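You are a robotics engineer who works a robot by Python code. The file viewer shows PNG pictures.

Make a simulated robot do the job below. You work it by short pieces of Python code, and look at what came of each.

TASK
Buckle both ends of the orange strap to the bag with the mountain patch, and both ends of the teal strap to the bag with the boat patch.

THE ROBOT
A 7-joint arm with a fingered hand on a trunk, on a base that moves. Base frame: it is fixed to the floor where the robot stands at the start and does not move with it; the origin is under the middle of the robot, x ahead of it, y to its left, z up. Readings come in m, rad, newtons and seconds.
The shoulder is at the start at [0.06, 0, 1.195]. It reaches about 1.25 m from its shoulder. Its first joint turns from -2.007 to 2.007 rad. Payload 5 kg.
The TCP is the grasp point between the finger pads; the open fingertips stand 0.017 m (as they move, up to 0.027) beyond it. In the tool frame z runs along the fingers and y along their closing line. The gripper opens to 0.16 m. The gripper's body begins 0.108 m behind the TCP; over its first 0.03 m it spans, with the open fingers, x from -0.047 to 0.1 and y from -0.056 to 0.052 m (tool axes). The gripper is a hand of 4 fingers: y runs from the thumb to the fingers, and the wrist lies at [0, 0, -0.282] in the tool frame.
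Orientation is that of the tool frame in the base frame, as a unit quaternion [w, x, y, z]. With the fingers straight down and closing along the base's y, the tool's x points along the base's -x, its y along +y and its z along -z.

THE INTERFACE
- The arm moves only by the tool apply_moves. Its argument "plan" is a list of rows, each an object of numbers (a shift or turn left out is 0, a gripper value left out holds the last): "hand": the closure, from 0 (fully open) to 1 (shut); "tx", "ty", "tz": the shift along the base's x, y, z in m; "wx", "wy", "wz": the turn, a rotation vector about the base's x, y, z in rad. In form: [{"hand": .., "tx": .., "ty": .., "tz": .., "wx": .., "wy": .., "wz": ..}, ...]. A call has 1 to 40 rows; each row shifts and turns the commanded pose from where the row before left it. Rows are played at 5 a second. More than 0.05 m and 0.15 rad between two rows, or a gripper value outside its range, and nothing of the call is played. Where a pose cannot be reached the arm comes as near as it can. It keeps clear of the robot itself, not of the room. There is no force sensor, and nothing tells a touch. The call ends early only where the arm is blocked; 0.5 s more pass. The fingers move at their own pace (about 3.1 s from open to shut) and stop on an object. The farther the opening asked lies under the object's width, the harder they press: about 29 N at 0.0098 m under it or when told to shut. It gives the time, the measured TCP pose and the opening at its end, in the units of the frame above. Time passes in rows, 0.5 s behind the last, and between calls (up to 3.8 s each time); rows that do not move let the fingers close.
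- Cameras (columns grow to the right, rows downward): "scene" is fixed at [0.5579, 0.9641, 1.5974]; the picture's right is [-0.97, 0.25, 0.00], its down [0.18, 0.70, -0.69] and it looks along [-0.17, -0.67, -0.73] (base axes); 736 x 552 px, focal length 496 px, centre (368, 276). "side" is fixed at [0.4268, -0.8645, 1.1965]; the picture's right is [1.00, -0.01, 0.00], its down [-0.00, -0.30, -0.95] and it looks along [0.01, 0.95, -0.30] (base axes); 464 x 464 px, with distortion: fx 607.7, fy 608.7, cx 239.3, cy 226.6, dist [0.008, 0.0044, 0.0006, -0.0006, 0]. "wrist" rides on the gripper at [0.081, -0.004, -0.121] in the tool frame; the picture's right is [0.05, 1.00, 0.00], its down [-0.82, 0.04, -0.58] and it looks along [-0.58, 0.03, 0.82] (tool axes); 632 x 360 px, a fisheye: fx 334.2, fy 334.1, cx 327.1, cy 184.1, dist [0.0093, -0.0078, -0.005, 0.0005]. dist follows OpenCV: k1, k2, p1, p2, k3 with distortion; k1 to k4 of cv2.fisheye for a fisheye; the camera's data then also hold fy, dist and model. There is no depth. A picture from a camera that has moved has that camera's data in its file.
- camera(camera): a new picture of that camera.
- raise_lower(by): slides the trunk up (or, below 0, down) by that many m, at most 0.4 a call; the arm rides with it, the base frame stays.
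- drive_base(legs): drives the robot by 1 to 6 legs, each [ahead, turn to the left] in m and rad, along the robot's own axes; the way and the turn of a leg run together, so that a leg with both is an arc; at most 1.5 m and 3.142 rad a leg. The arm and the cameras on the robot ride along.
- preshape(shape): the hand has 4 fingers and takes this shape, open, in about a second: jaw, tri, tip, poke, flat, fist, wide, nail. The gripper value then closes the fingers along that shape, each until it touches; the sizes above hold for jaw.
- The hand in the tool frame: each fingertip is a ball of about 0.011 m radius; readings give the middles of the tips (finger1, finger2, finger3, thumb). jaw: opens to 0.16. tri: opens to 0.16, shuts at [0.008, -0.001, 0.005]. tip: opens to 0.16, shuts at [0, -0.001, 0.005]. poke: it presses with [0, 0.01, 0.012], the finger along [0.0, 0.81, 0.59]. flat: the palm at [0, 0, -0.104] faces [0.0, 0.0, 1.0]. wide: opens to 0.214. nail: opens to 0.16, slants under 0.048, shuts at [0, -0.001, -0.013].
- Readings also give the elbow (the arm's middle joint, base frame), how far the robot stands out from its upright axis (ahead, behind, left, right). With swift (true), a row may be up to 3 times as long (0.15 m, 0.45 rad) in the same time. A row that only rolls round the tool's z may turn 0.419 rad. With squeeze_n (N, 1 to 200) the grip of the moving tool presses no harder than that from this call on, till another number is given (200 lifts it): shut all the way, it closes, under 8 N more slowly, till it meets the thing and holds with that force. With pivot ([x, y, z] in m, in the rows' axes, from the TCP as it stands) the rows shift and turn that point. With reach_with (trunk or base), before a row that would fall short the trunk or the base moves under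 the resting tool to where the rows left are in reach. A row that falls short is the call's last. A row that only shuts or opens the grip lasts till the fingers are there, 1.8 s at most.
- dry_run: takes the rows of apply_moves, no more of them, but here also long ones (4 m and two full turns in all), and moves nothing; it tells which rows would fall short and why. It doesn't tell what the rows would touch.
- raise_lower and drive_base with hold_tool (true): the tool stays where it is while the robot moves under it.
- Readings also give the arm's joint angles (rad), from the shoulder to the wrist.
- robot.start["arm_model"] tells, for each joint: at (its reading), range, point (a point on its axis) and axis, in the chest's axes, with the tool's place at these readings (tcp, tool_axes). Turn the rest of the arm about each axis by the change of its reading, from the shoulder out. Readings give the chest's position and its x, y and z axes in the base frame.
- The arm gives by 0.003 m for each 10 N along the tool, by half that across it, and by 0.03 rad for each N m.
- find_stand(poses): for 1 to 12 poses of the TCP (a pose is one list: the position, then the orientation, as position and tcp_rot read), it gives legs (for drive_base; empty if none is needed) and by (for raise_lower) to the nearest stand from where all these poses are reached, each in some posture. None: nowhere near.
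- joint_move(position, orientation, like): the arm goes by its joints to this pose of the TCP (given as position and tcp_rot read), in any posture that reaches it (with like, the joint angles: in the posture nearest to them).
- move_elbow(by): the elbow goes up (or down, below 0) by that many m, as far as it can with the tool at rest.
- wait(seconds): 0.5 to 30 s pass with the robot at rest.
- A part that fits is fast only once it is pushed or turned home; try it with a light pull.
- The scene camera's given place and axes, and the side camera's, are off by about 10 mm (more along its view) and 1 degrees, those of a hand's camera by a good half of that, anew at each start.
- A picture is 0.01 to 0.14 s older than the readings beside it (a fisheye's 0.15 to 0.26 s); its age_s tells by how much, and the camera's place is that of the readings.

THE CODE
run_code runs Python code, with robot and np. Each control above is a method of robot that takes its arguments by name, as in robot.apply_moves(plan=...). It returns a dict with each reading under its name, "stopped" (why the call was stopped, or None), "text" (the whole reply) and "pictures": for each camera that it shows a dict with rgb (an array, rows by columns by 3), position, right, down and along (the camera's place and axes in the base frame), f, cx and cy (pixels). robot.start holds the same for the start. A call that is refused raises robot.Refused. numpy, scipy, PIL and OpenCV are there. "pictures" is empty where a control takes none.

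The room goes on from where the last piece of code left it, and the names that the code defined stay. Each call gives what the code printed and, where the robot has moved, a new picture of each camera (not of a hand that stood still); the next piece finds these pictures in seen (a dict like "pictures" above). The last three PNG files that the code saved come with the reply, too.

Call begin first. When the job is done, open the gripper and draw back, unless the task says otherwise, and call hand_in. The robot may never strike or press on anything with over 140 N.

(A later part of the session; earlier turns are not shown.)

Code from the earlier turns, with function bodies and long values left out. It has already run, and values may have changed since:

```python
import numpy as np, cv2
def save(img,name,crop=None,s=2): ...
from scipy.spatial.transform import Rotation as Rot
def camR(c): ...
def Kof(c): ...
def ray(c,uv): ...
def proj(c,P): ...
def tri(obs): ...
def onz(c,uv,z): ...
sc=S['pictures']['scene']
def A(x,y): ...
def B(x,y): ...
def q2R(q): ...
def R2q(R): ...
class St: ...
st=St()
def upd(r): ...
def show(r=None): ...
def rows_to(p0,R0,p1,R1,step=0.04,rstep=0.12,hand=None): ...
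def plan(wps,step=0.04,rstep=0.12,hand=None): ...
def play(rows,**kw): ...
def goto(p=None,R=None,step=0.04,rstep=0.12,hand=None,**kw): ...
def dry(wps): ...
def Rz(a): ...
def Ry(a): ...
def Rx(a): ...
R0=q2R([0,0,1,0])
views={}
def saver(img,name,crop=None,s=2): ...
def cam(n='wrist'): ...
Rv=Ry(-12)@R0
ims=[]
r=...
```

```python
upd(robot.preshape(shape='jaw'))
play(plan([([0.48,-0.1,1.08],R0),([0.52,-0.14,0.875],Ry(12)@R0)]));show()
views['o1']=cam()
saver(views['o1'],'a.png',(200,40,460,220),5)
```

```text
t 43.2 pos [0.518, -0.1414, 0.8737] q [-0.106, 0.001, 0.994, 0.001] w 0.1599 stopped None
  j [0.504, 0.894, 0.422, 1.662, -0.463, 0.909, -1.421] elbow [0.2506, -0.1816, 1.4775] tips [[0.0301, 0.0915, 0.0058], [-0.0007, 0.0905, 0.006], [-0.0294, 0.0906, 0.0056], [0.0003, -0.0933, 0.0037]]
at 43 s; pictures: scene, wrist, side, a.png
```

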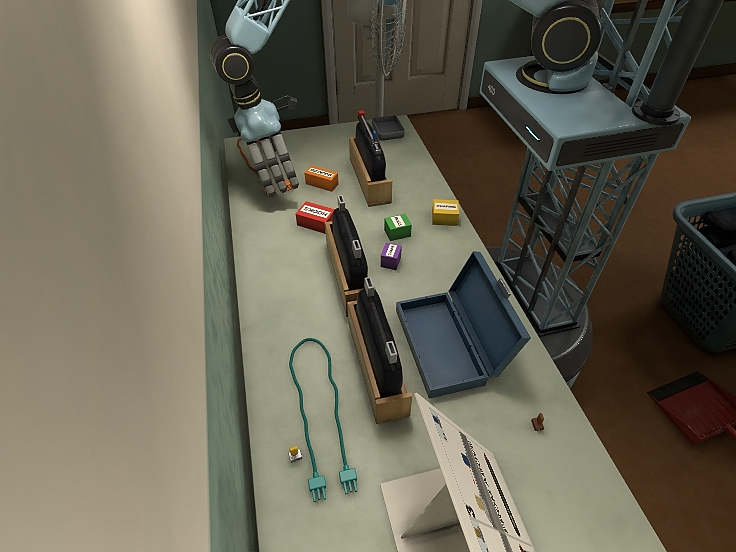

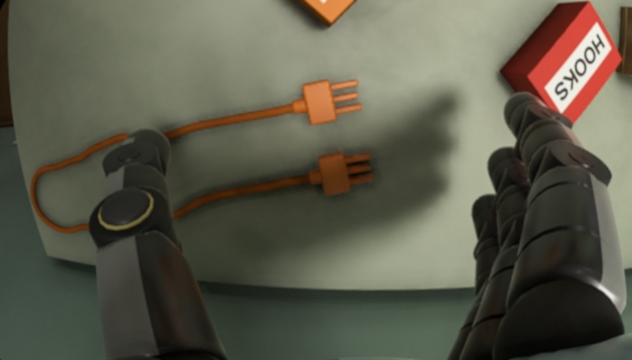

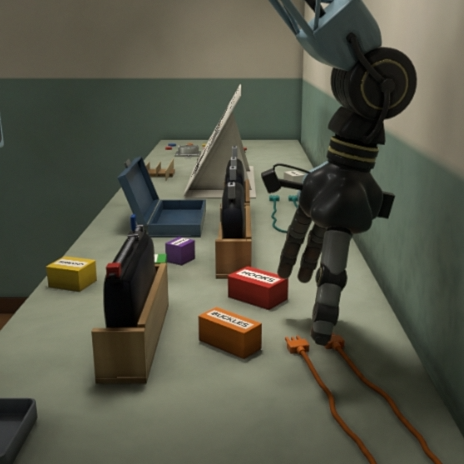

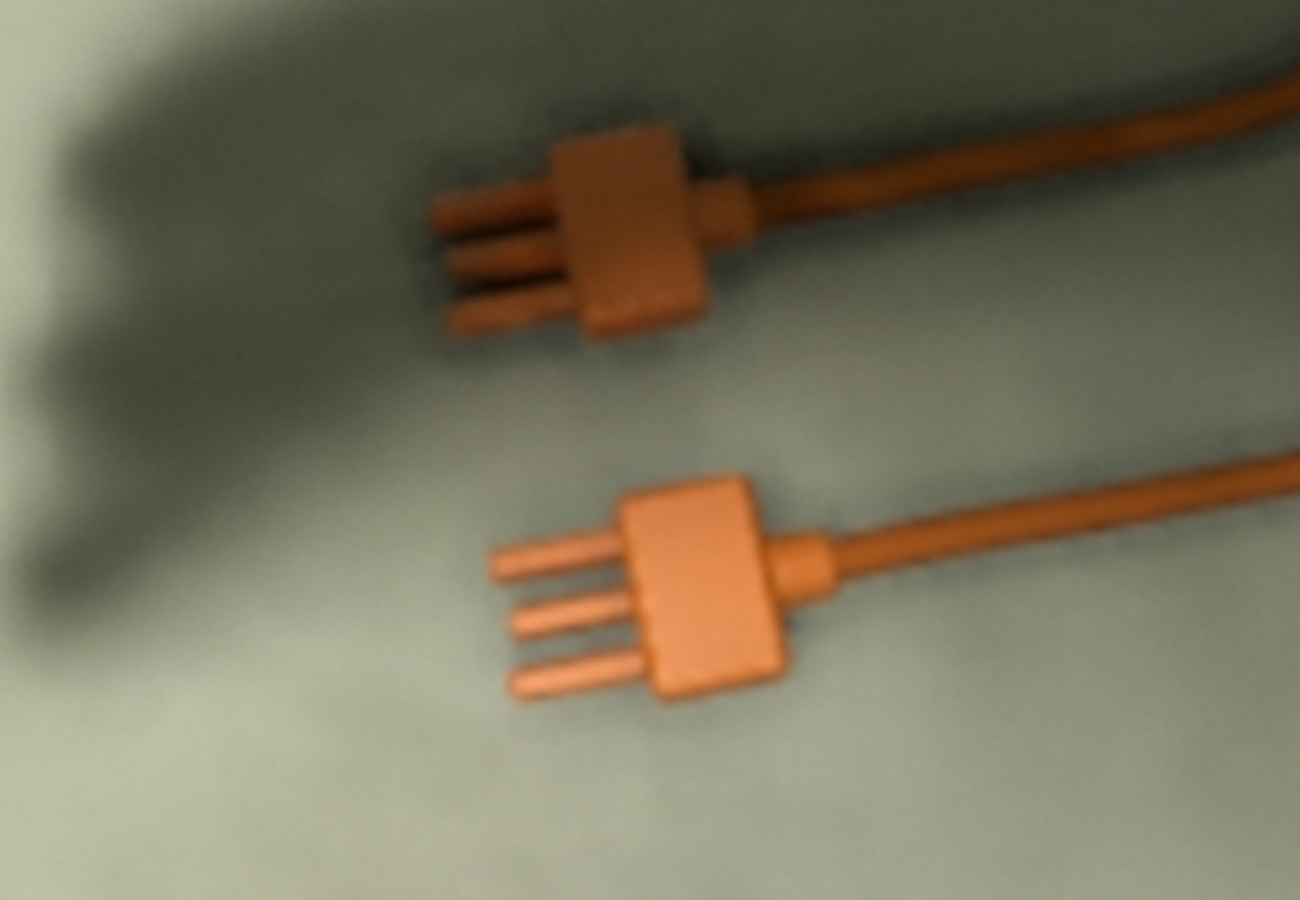

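```python
def snap(name):
    c=cam(); c['tp']=st.p.copy(); c['tR']=st.R.copy(); views[name]=c; return c
views['o1']['tp']=st.p.copy();views['o1']['tR']=st.R.copy()
goto([0.47,-0.14,0.885],Ry(-10)@R0);snap('o2');show()
goto([0.49,-0.14,0.89],Rz(-70)@R0);snap('o3');show()
goto([0.49,-0.16,0.89],Rz(60)@R0);snap('o4');show()
for i,n in enumerate(['o2','o3','o4']): save(views[n],'abc'[i]+'.png',None,2.5)
```

```text
t 44.4 pos [0.4686, -0.1402, 0.8863] q [0.09, -0.001, 0.996, -0.001] w 0.1599 stopped None
  j [0.536, 0.668, 0.33, 2.096, -0.599, 0.272, -1.29] elbow [0.1832, -0.161, 1.56] tips [[0.0301, 0.0915, 0.0058], [-0.0007, 0.0905, 0.006], [-0.0294, 0.0906, 0.0056], [0.0003, -0.0933, 0.0037]]
t 47.0 pos [0.4919, -0.1403, 0.89] q [0.0, 0.575, 0.818, 0.002] w 0.1599 stopped None
  j [0.307, 0.705, 0.096, 1.913, -0.12, 0.527, -0.469] elbow [0.2239, -0.1021, 1.548] tips [[0.0301, 0.0915, 0.0058], [-0.0007, 0.0905, 0.006], [-0.0294, 0.0906, 0.0056], [0.0003, -0.0933, 0.0037]]
t 51.3 pos [0.4901, -0.159, 0.8897] q [-0.001, -0.5, 0.866, 0.0] w 0.1599 stopped None
  j [0.75, 0.822, 0.642, 1.902, -0.766, 0.684, -2.25] elbow [0.1851, -0.2449, 1.5088] tips [[0.0301, 0.0915, 0.0058], [-0.0007, 0.0905, 0.006], [-0.0294, 0.0906, 0.0056], [0.0003, -0.0933, 0.0037]]
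at 51 s; pictures: scene, wrist, side, a.png, b.png, c.png
```

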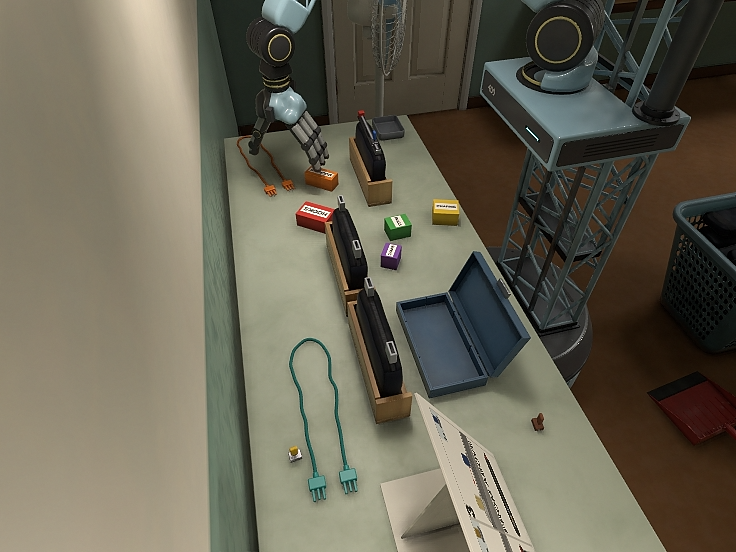

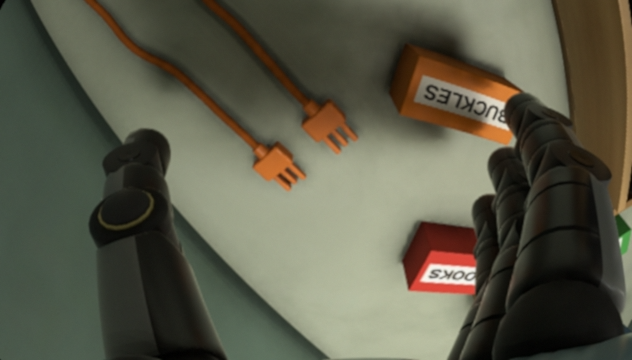

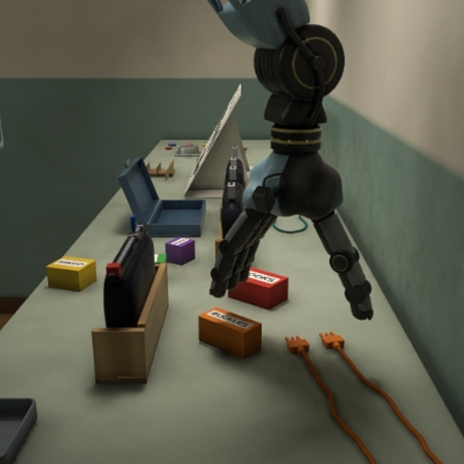

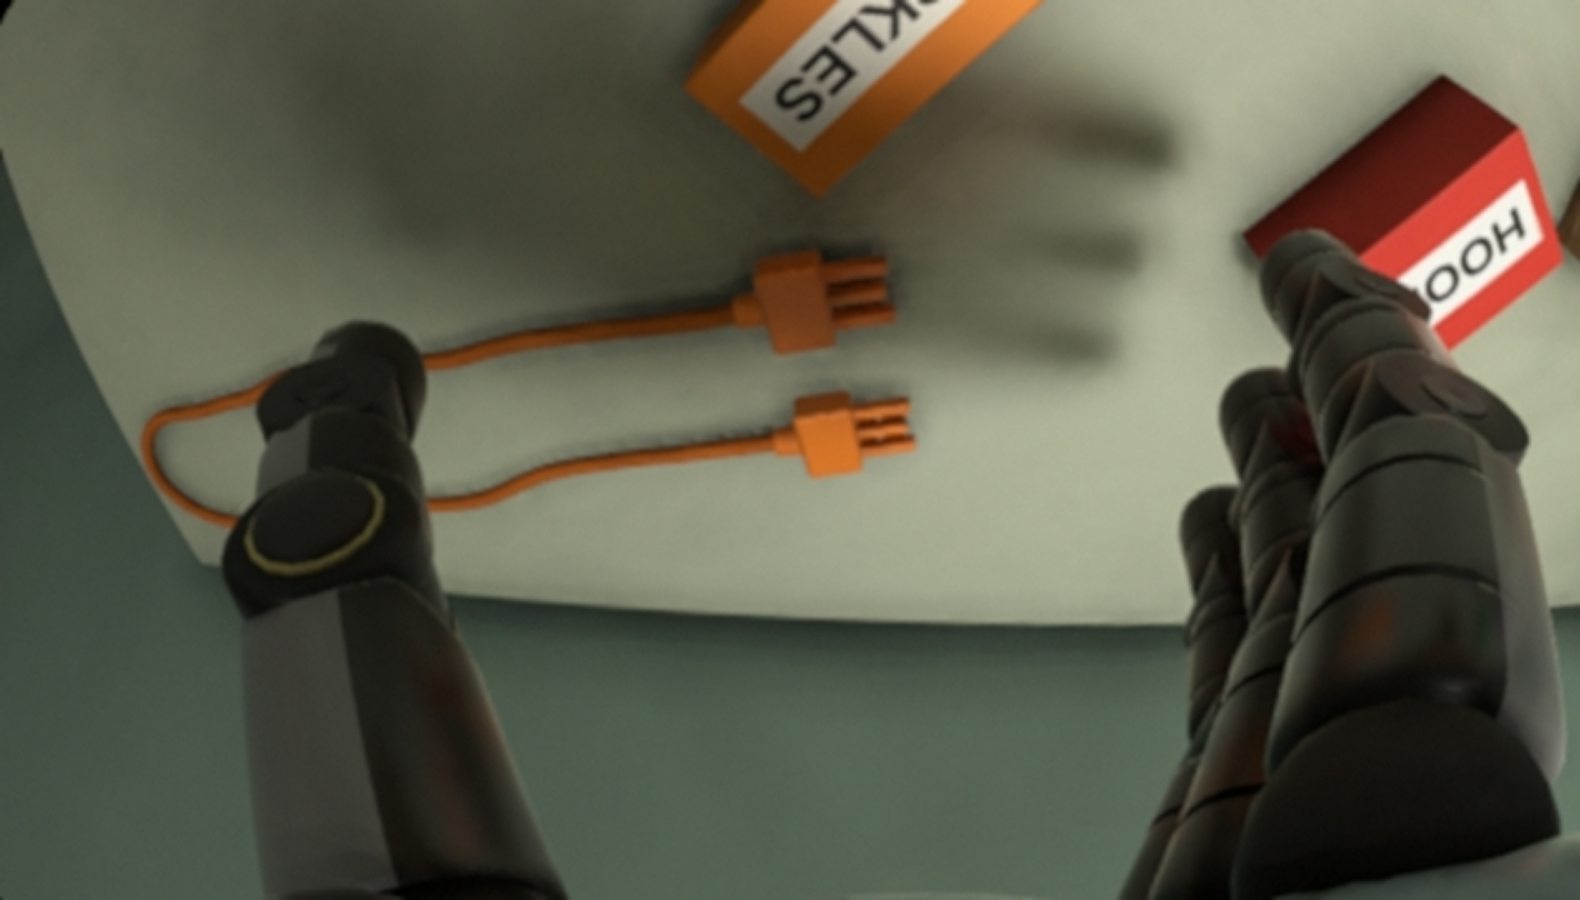

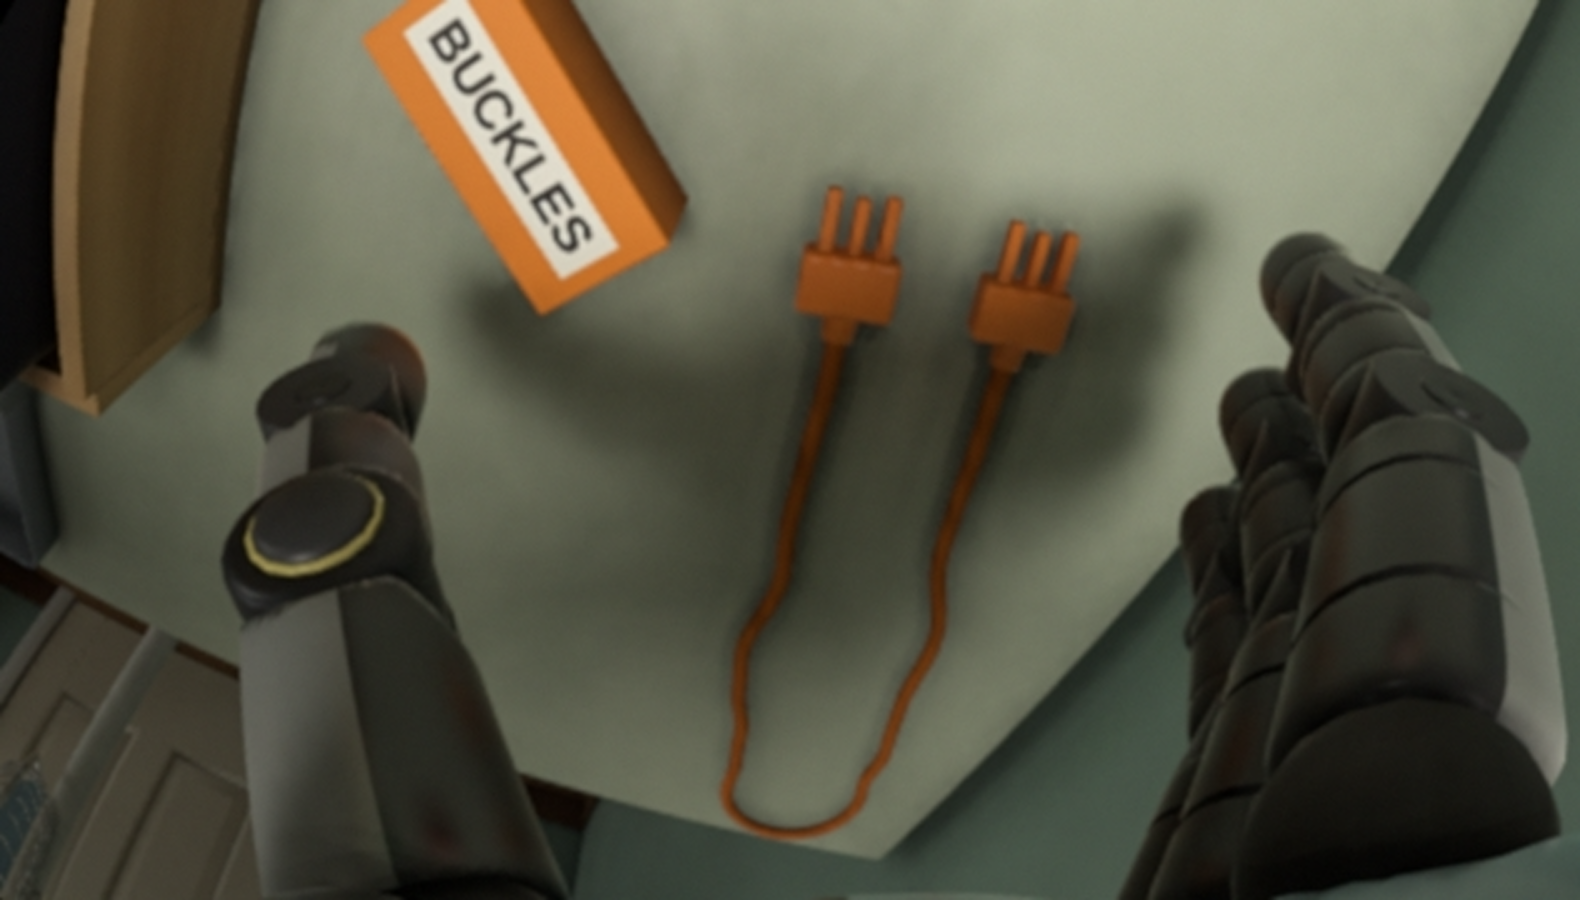

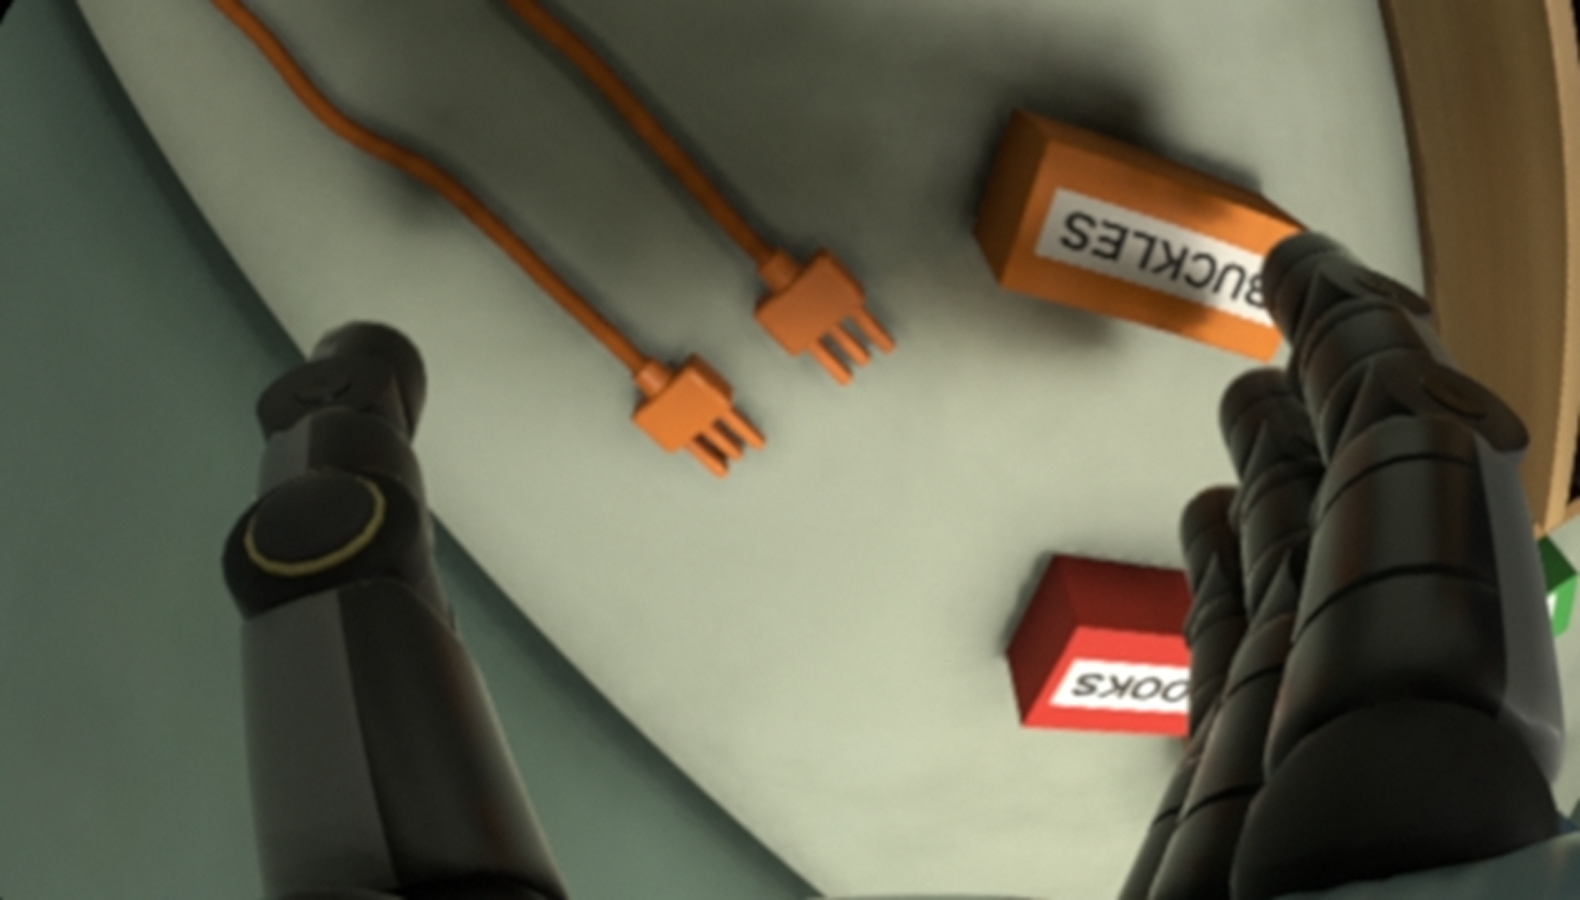

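```python
from scipy.optimize import least_squares
for n in ['o1','o2','o3','o4']:
    c=views[n]; print(n,c['tR'].T@(c['position']-c['tp']),(camR(c)@c['tR']).ravel())
def U(x,y,s=2.5): return ((x+.5)/s-.5,(y+.5)/s-.5)
def U1(x,y): return (459-((x+.5)/5-.5),219-((y+.5)/5-.5))
obs={
'L1':{'o2':U(740,100),'o3':U(565,279),'o4':U(1057,188)},
'L2':{'o2':U(802,150),'o3':U(618,245),'o4':U(1035,254)},
'B1':{'o2':U(688,88),'o3':U(543,315),'o4':U(1050,138)},
'B2':{'o2':U(820,196),'o3':U(668,242),'o4':U(1001,284),'o1':(331,25.5)},
'B2b':{'o3':U(687,201),'o4':U(975,232)},
'TC':{'o2':U(205,563),'o3':U(880,858)},
'p2a':{'o2':U(883,265),'o3':U(835,192),'o4':U(887,345),'o1':U1(522,686)},
'p2b':{'o2':U(883,292),'o3':U(863,203),'o4':U(862,358),'o1':U1(522,625)},
'p2c':{'o2':U(890,316),'o3':U(895,203),'o4':U(843,376),'o1':U1(502,568)},
'p1a':{'o2':U(904,405),'o3':U(1016,226),'o4':U(760,440),'o1':U1(458,322)},
'p1c':{'o2':U(910,443),'o3':U(1071,238),'o4':U(720,470),'o1':U1(443,218)},
'Rb':{'o2':U(1244,236),'o4':U(1054,555),'o1':(501,71)},
}
def corr(c,x,e=None):
    # x: mount error, in camera axes (shift, turn)
    d=dict(c); Rc=camR(c).T; p=np.array(c['position'])+Rc@x[:3]; Rc=Rc@Rot.from_rotvec(x[3:6]).as_matrix()
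    if e is not None:
        Re=Rot.from_rotvec(e[3:]).as_matrix(); p=c['tp']+Re@(p-c['tp'])+e[:3]; Rc=Re@Rc
    d['position']=p; d['right'],d['down'],d['along']=Rc.T; return d
def BA(obs,sp=0.0006,sr=0.003,spx=0.7):
    names=list(obs); vs=sorted({v for o in obs.values() for v in o})
    P0=np.array([tri([(views[v],uv) for v,uv in obs[n].items()])[0] for n in names])
    def f(x):
        E=x[6:6+6*len(vs)].reshape(-1,6); P=x[6+6*len(vs):].reshape(-1,3)
        cs={v:corr(views[v],x[:6],E[i]) for i,v in enumerate(vs)}
        r=[x[:3]/0.005,x[3:6]/0.01,(E[:,:3]/sp).ravel(),(E[:,3:]/sr).ravel()]
        for n,p in zip(names,P):
            for v,uv in obs[n].items(): r.append((proj(cs[v],p)[0]-uv)/spx)
        return np.concatenate(r)
    s=least_squares(f,np.r_[np.zeros(6+6*len(vs)),P0.ravel()],loss='soft_l1',f_scale=2,x_scale=1e-3)
    C=np.linalg.inv(s.jac.T@s.jac); sdv=np.sqrt(np.diag(C))
    print('mount',s.x[:6],'sd',sdv[:6],'cost',s.cost,len(s.fun)-len(s.x))
    E=s.x[6:6+6*len(vs)].reshape(-1,6)
    for v,e in zip(vs,E): print(v,e)
    P=s.x[6+6*len(vs):].reshape(-1,3); SD=sdv[6+6*len(vs):].reshape(-1,3)
    for n,p,q in zip(names,P,SD): print(n,p,q)
    return s.x[:6],dict(zip(vs,E)),dict(zip(names,P))
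MX,EE,PP=BA(obs)
```

```text
o1 [ 0.0816 -0.0059 -0.1204] [ 0.0521  0.9986 -0.003  -0.8148  0.0407 -0.5783 -0.5774  0.0325  0.8159]
o2 [ 0.082  -0.0059 -0.1199] [ 0.0518  0.9986 -0.0004 -0.8152  0.0421 -0.5777 -0.5769  0.0301  0.8163]
o3 [ 0.0808 -0.0053 -0.119 ] [ 0.0515  0.9986  0.0019 -0.8139  0.043  -0.5793 -0.5786  0.0284  0.8152]
o4 [ 0.0832 -0.0047 -0.1203] [ 0.0515  0.9986 -0.0022 -0.8148  0.0407 -0.5783 -0.5774  0.0316  0.8158]
mount [-0.0025  0.0031 -0.0002  0.0005  0.0023 -0.0006] sd [0.0013 0.002  0.0046 0.0058 0.0066 0.0075] cost 25.918317306903056 44
o1 [ 0.0003  0.0005  0.0016  0.002  -0.0015 -0.0009]
o2 [ 0.0001  0.0001 -0.0007 -0.0003  0.0031 -0.0015]
o3 [-0.0004 -0.0003  0.0003 -0.0016  0.0001 -0.0012]
o4 [ 0.     -0.0002 -0.0008 -0.0005 -0.0004  0.0038]
L1 [ 0.4307 -0.162   0.8306] [0.0014 0.0008 0.0024]
L2 [ 0.441  -0.149   0.8312] [0.0012 0.0007 0.0024]
B1 [ 0.4281 -0.1731  0.8305] [0.0015 0.001  0.0024]
B2 [ 0.4521 -0.1446  0.83  ] [0.001  0.0007 0.0024]
B2b [ 0.4516 -0.1454  0.7958] [0.0011 0.0008 0.0026]
TC [ 0.6381 -0.4176  0.8092] [0.005  0.0071 0.0042]
p2a [ 0.4868 -0.1268  0.801 ] [0.0006 0.0007 0.0025]
p2b [ 0.4946 -0.1264  0.8021] [0.0006 0.0007 0.0025]
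p2c [ 0.5021 -0.1234  0.802 ] [0.0007 0.0008 0.0026]
p1a [ 0.534  -0.1154  0.803 ] [0.0011 0.0009 0.0026]
p1c [ 0.5493 -0.1117  0.8034] [0.0014 0.0011 0.0027]
Rb [ 0.4678 -0.024   0.7972] [0.0014 0.0028 0.0028]
at 51 s; pictures: none, as the robot has not moved
```

```python
play(plan([([0.48,-0.14,1.05],Rz(20)@R0),([0.44,0.1,1.05],R0),([0.43,0.215,1.0],Ry(10)@R0)]));snap('s1');show()
goto([0.385,0.215,1.0],Ry(-28)@R0);snap('s2');show()
goto([0.385,0.46,1.01],Ry(-28)@R0);snap('s3');show()
goto([0.43,0.46,1.01],Ry(10)@R0);snap('s4');show()
save(np.vstack([views['s1']['rgb'],views['s2']['rgb']]),'a.png',None,2)
save(np.vstack([views['s3']['rgb'],views['s4']['rgb']]),'b.png',None,2)
```

```text
t 55.2 pos [0.429, 0.2156, 0.9997] q [-0.087, -0.002, 0.996, -0.002] w 0.1599 stopped None
  j [0.119, 0.635, 0.607, 1.873, -0.351, 0.925, -0.909] elbow [0.2066, -0.0115, 1.5766] tips [[0.0301, 0.0915, 0.0058], [-0.0007, 0.0905, 0.006], [-0.0294, 0.0906, 0.0056], [0.0003, -0.0933, 0.0037]]
t 57.3 pos [0.3843, 0.2151, 1.0001] q [0.244, -0.001, 0.97, 0.0] w 0.1599 stopped None
  j [-0.463, 0.332, 0.063, 2.398, -1.656, 0.26, 0.553] elbow [0.0613, 0.0924, 1.6531] tips [[0.0301, 0.0915, 0.0058], [-0.0007, 0.0905, 0.006], [-0.0294, 0.0906, 0.0056], [0.0003, -0.0933, 0.0037]]
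t 59.1 pos [0.3855, 0.4622, 1.0098] q [0.24, 0.002, 0.971, 0.001] w 0.1599 stopped None
  j [-0.656, 0.539, 0.284, 1.988, -1.087, 0.585, 0.241] elbow [0.1043, 0.1878, 1.6033] tips [[0.0301, 0.0915, 0.0058], [-0.0007, 0.0905, 0.006], [-0.0294, 0.0906, 0.0056], [0.0003, -0.0933, 0.0037]]
t 60.9 pos [0.4308, 0.4567, 1.0094] q [-0.087, -0.002, 0.996, 0.001] w 0.1599 stopped None
  j [-0.218, 0.834, 0.675, 1.513, -0.41, 1.093, -0.602] elbow [0.258, 0.1149, 1.5056] tips [[0.0301, 0.0915, 0.0058], [-0.0007, 0.0905, 0.006], [-0.0294, 0.0906, 0.0056], [0.0003, -0.0933, 0.0037]]
at 61 s; pictures: scene, wrist, side, a.png, b.png
```

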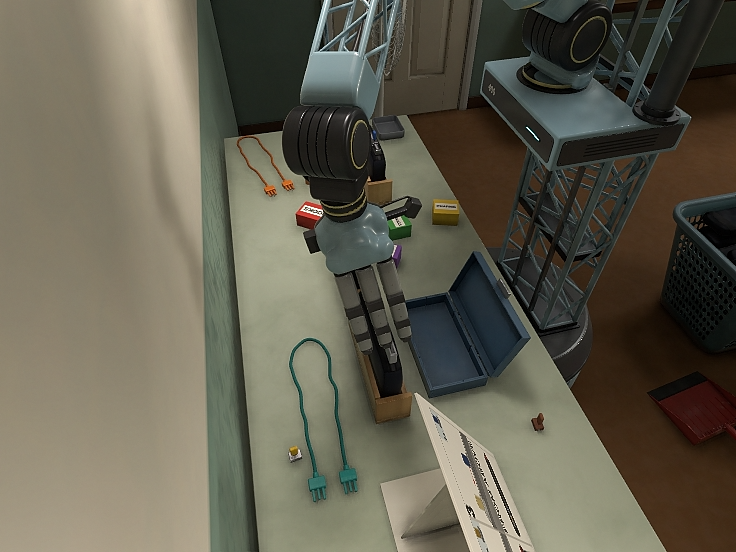

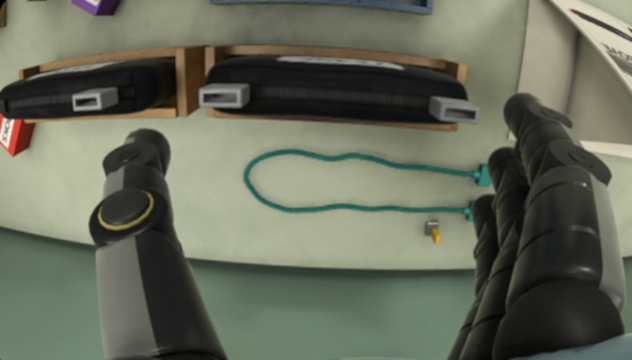

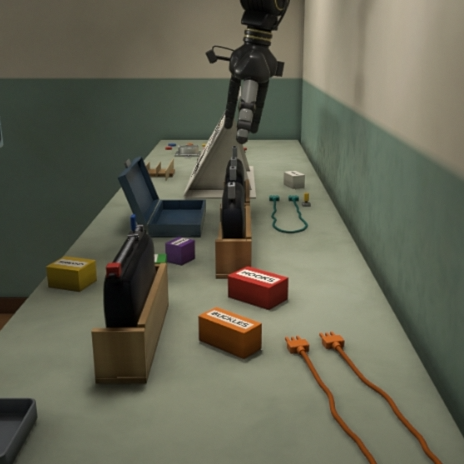

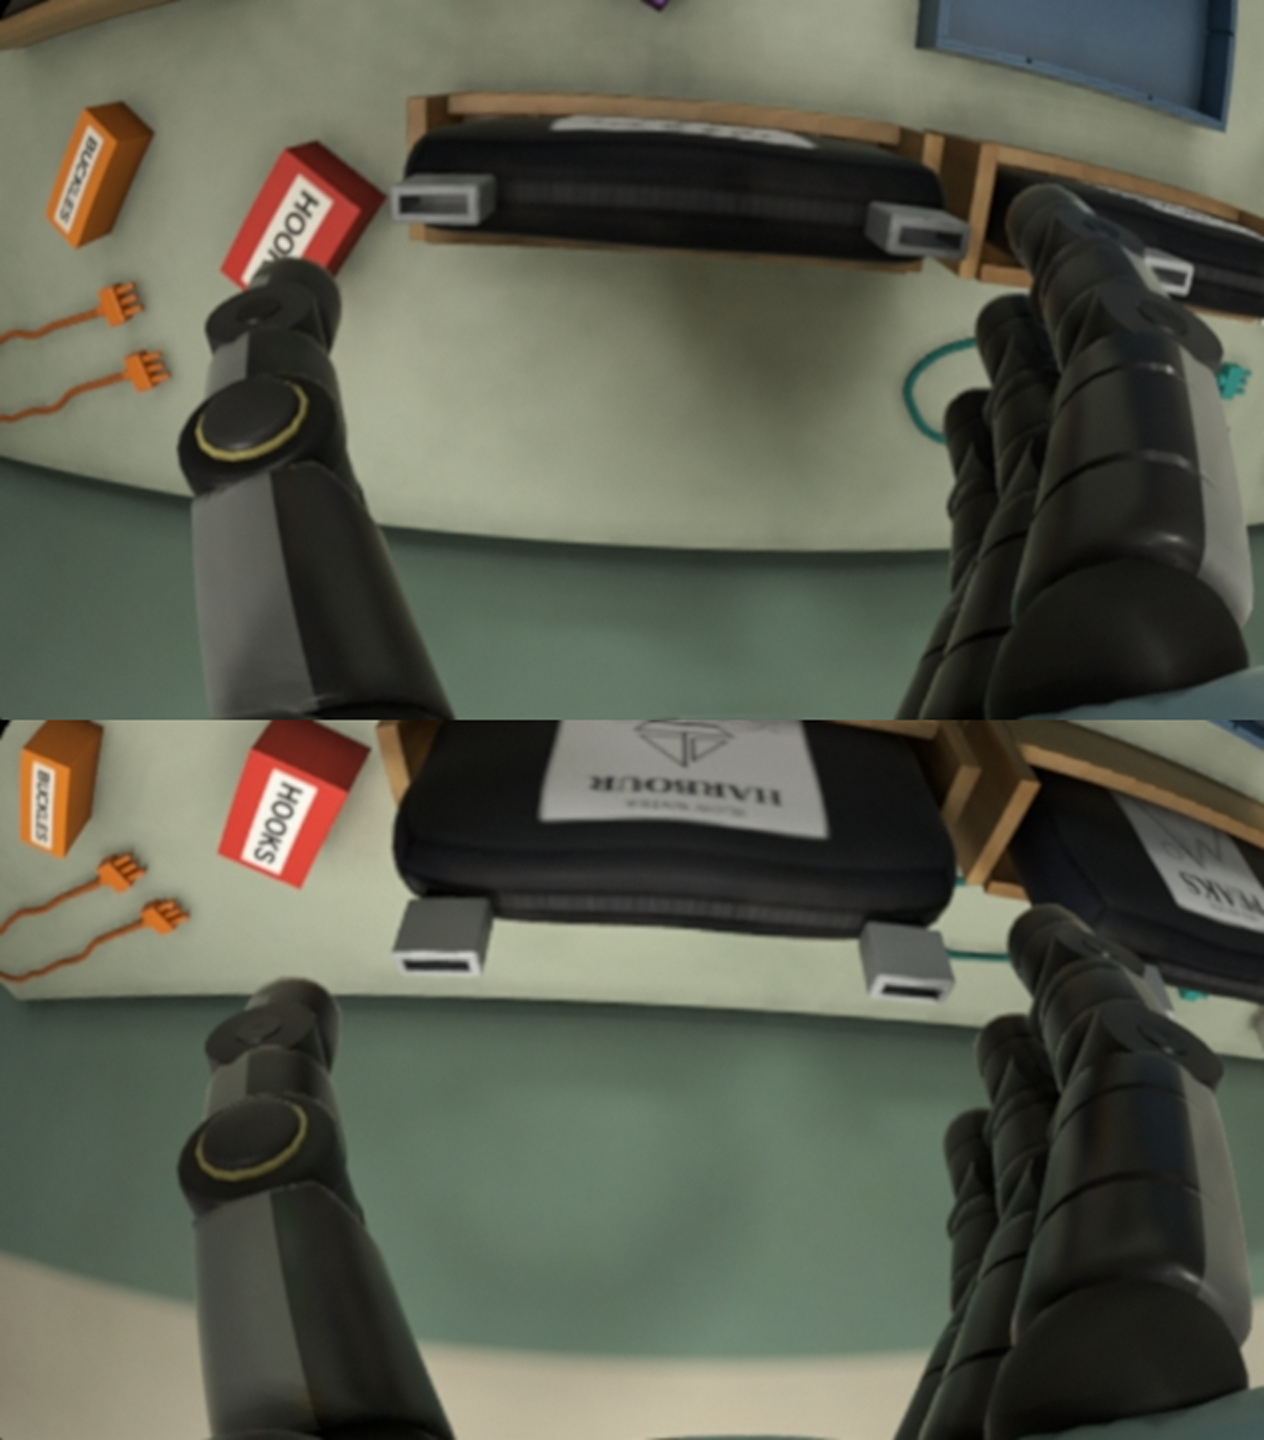

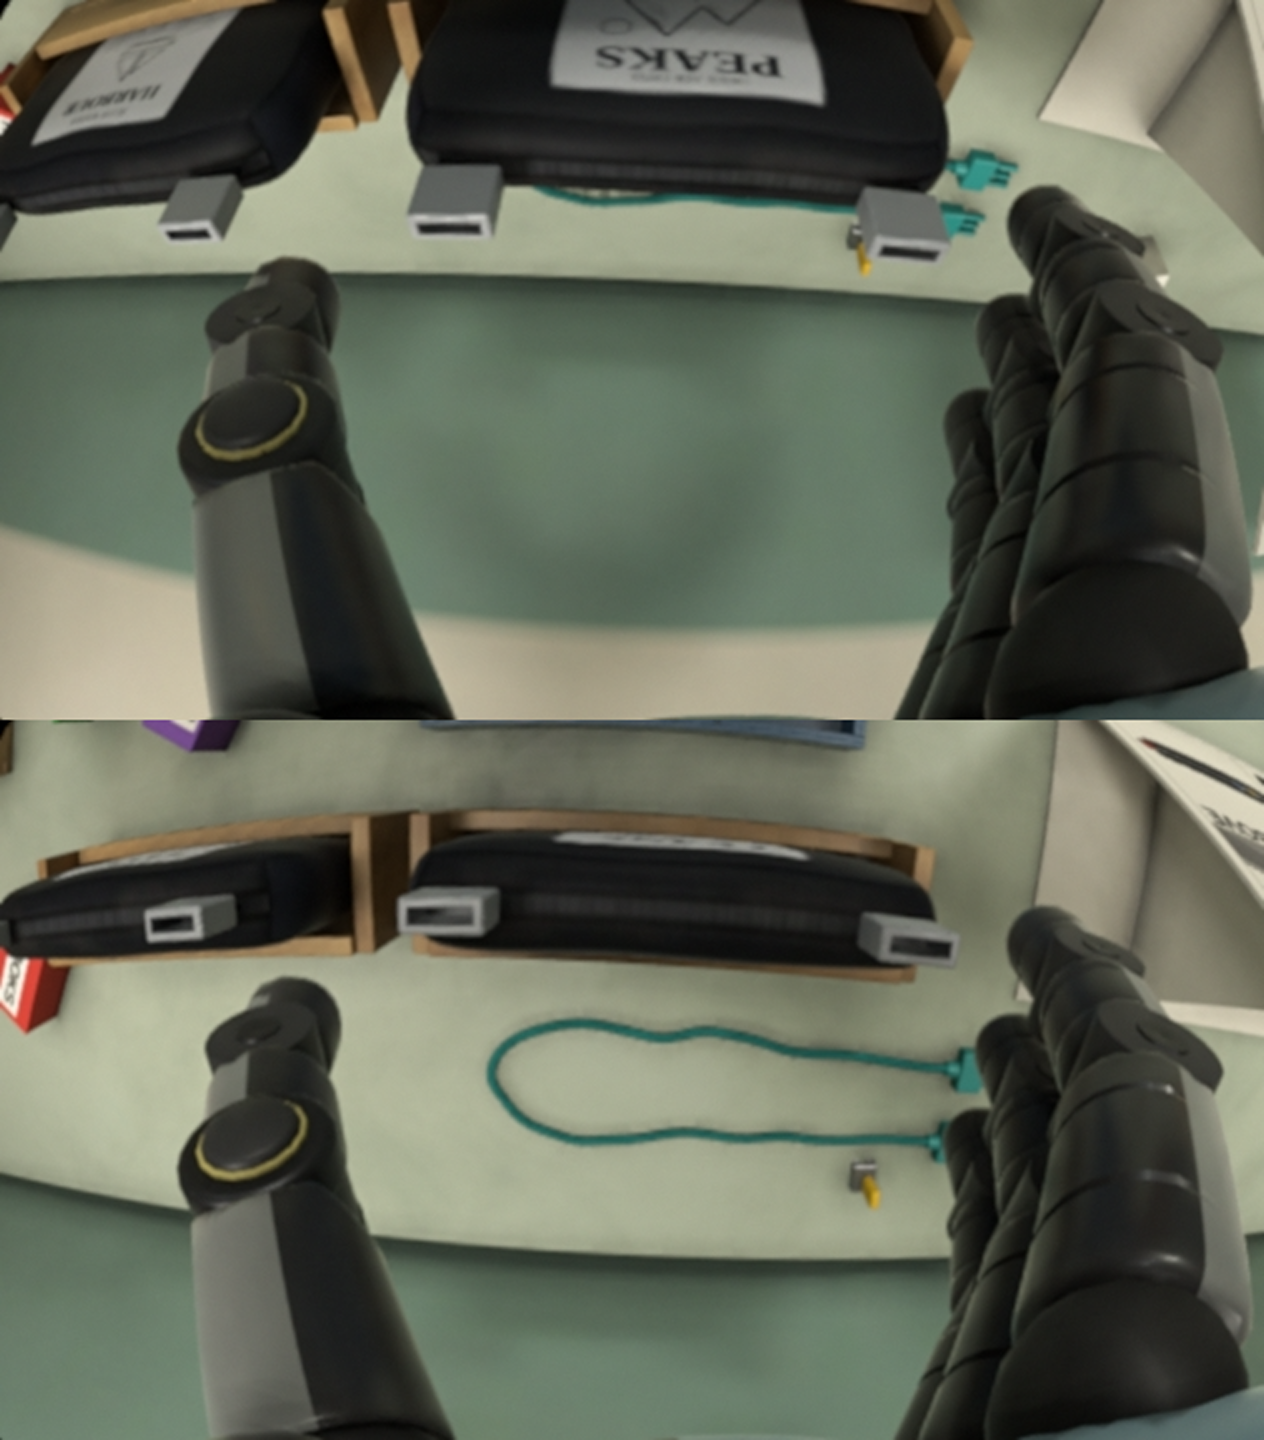

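```python
goto([0.43,0.42,1.02],Rz(-85)@R0);snap('s5');show()
goto([0.43,0.18,1.01],Rz(-85)@R0);snap('s6');show()
play(plan([([0.43,0.25,1.02],R0),([0.43,0.27,1.01],Rz(85)@R0)]));snap('s7');show()
goto([0.45,0.52,1.01],Rz(85)@R0);snap('s8');show()
save(np.vstack([views['s5']['rgb'],views['s6']['rgb']]),'a.png',None,2)
save(np.vstack([views['s7']['rgb'],views['s8']['rgb']]),'b.png',None,2)
```

```text
t 64.0 pos [0.429, 0.4203, 1.0201] q [0.001, 0.676, 0.737, 0.0] w 0.1599 stopped None
  j [-0.45, 0.625, 0.276, 1.702, -0.216, 0.846, 0.742] elbow [0.1678, 0.156, 1.577] tips [[0.0301, 0.0915, 0.0058], [-0.0007, 0.0905, 0.006], [-0.0294, 0.0906, 0.0056], [0.0003, -0.0933, 0.0037]]
t 65.9 pos [0.4296, 0.1822, 1.0106] q [0.0, 0.675, 0.737, 0.001] w 0.1599 stopped None
  j [-0.106, 0.461, 0.251, 2.023, -0.176, 0.677, 0.389] elbow [0.1372, 0.0401, 1.6251] tips [[0.0301, 0.0915, 0.0058], [-0.0007, 0.0905, 0.006], [-0.0294, 0.0906, 0.0056], [0.0003, -0.0933, 0.0037]]
t 71.5 pos [0.4316, 0.2675, 1.0096] q [0.004, -0.676, 0.737, -0.001] w 0.1599 stopped None
  j [0.265, 0.717, 0.951, 1.939, -0.763, 0.887, -1.962] elbow [0.2294, -0.0571, 1.5553] tips [[0.0301, 0.0915, 0.0058], [-0.0007, 0.0905, 0.006], [-0.0294, 0.0906, 0.0056], [0.0003, -0.0933, 0.0037]]
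t 73.3 pos [0.447, 0.5224, 1.0113] q [-0.003, -0.675, 0.738, 0.0] w 0.1599 stopped None
  j [-0.229, 0.942, 0.874, 1.442, -0.759, 1.121, -1.806] elbow [0.2821, 0.1285, 1.4669] tips [[0.0301, 0.0915, 0.0058], [-0.0007, 0.0905, 0.006], [-0.0294, 0.0906, 0.0056], [0.0003, -0.0933, 0.0037]]
at 73 s; pictures: scene, wrist, side, a.png, b.png
```

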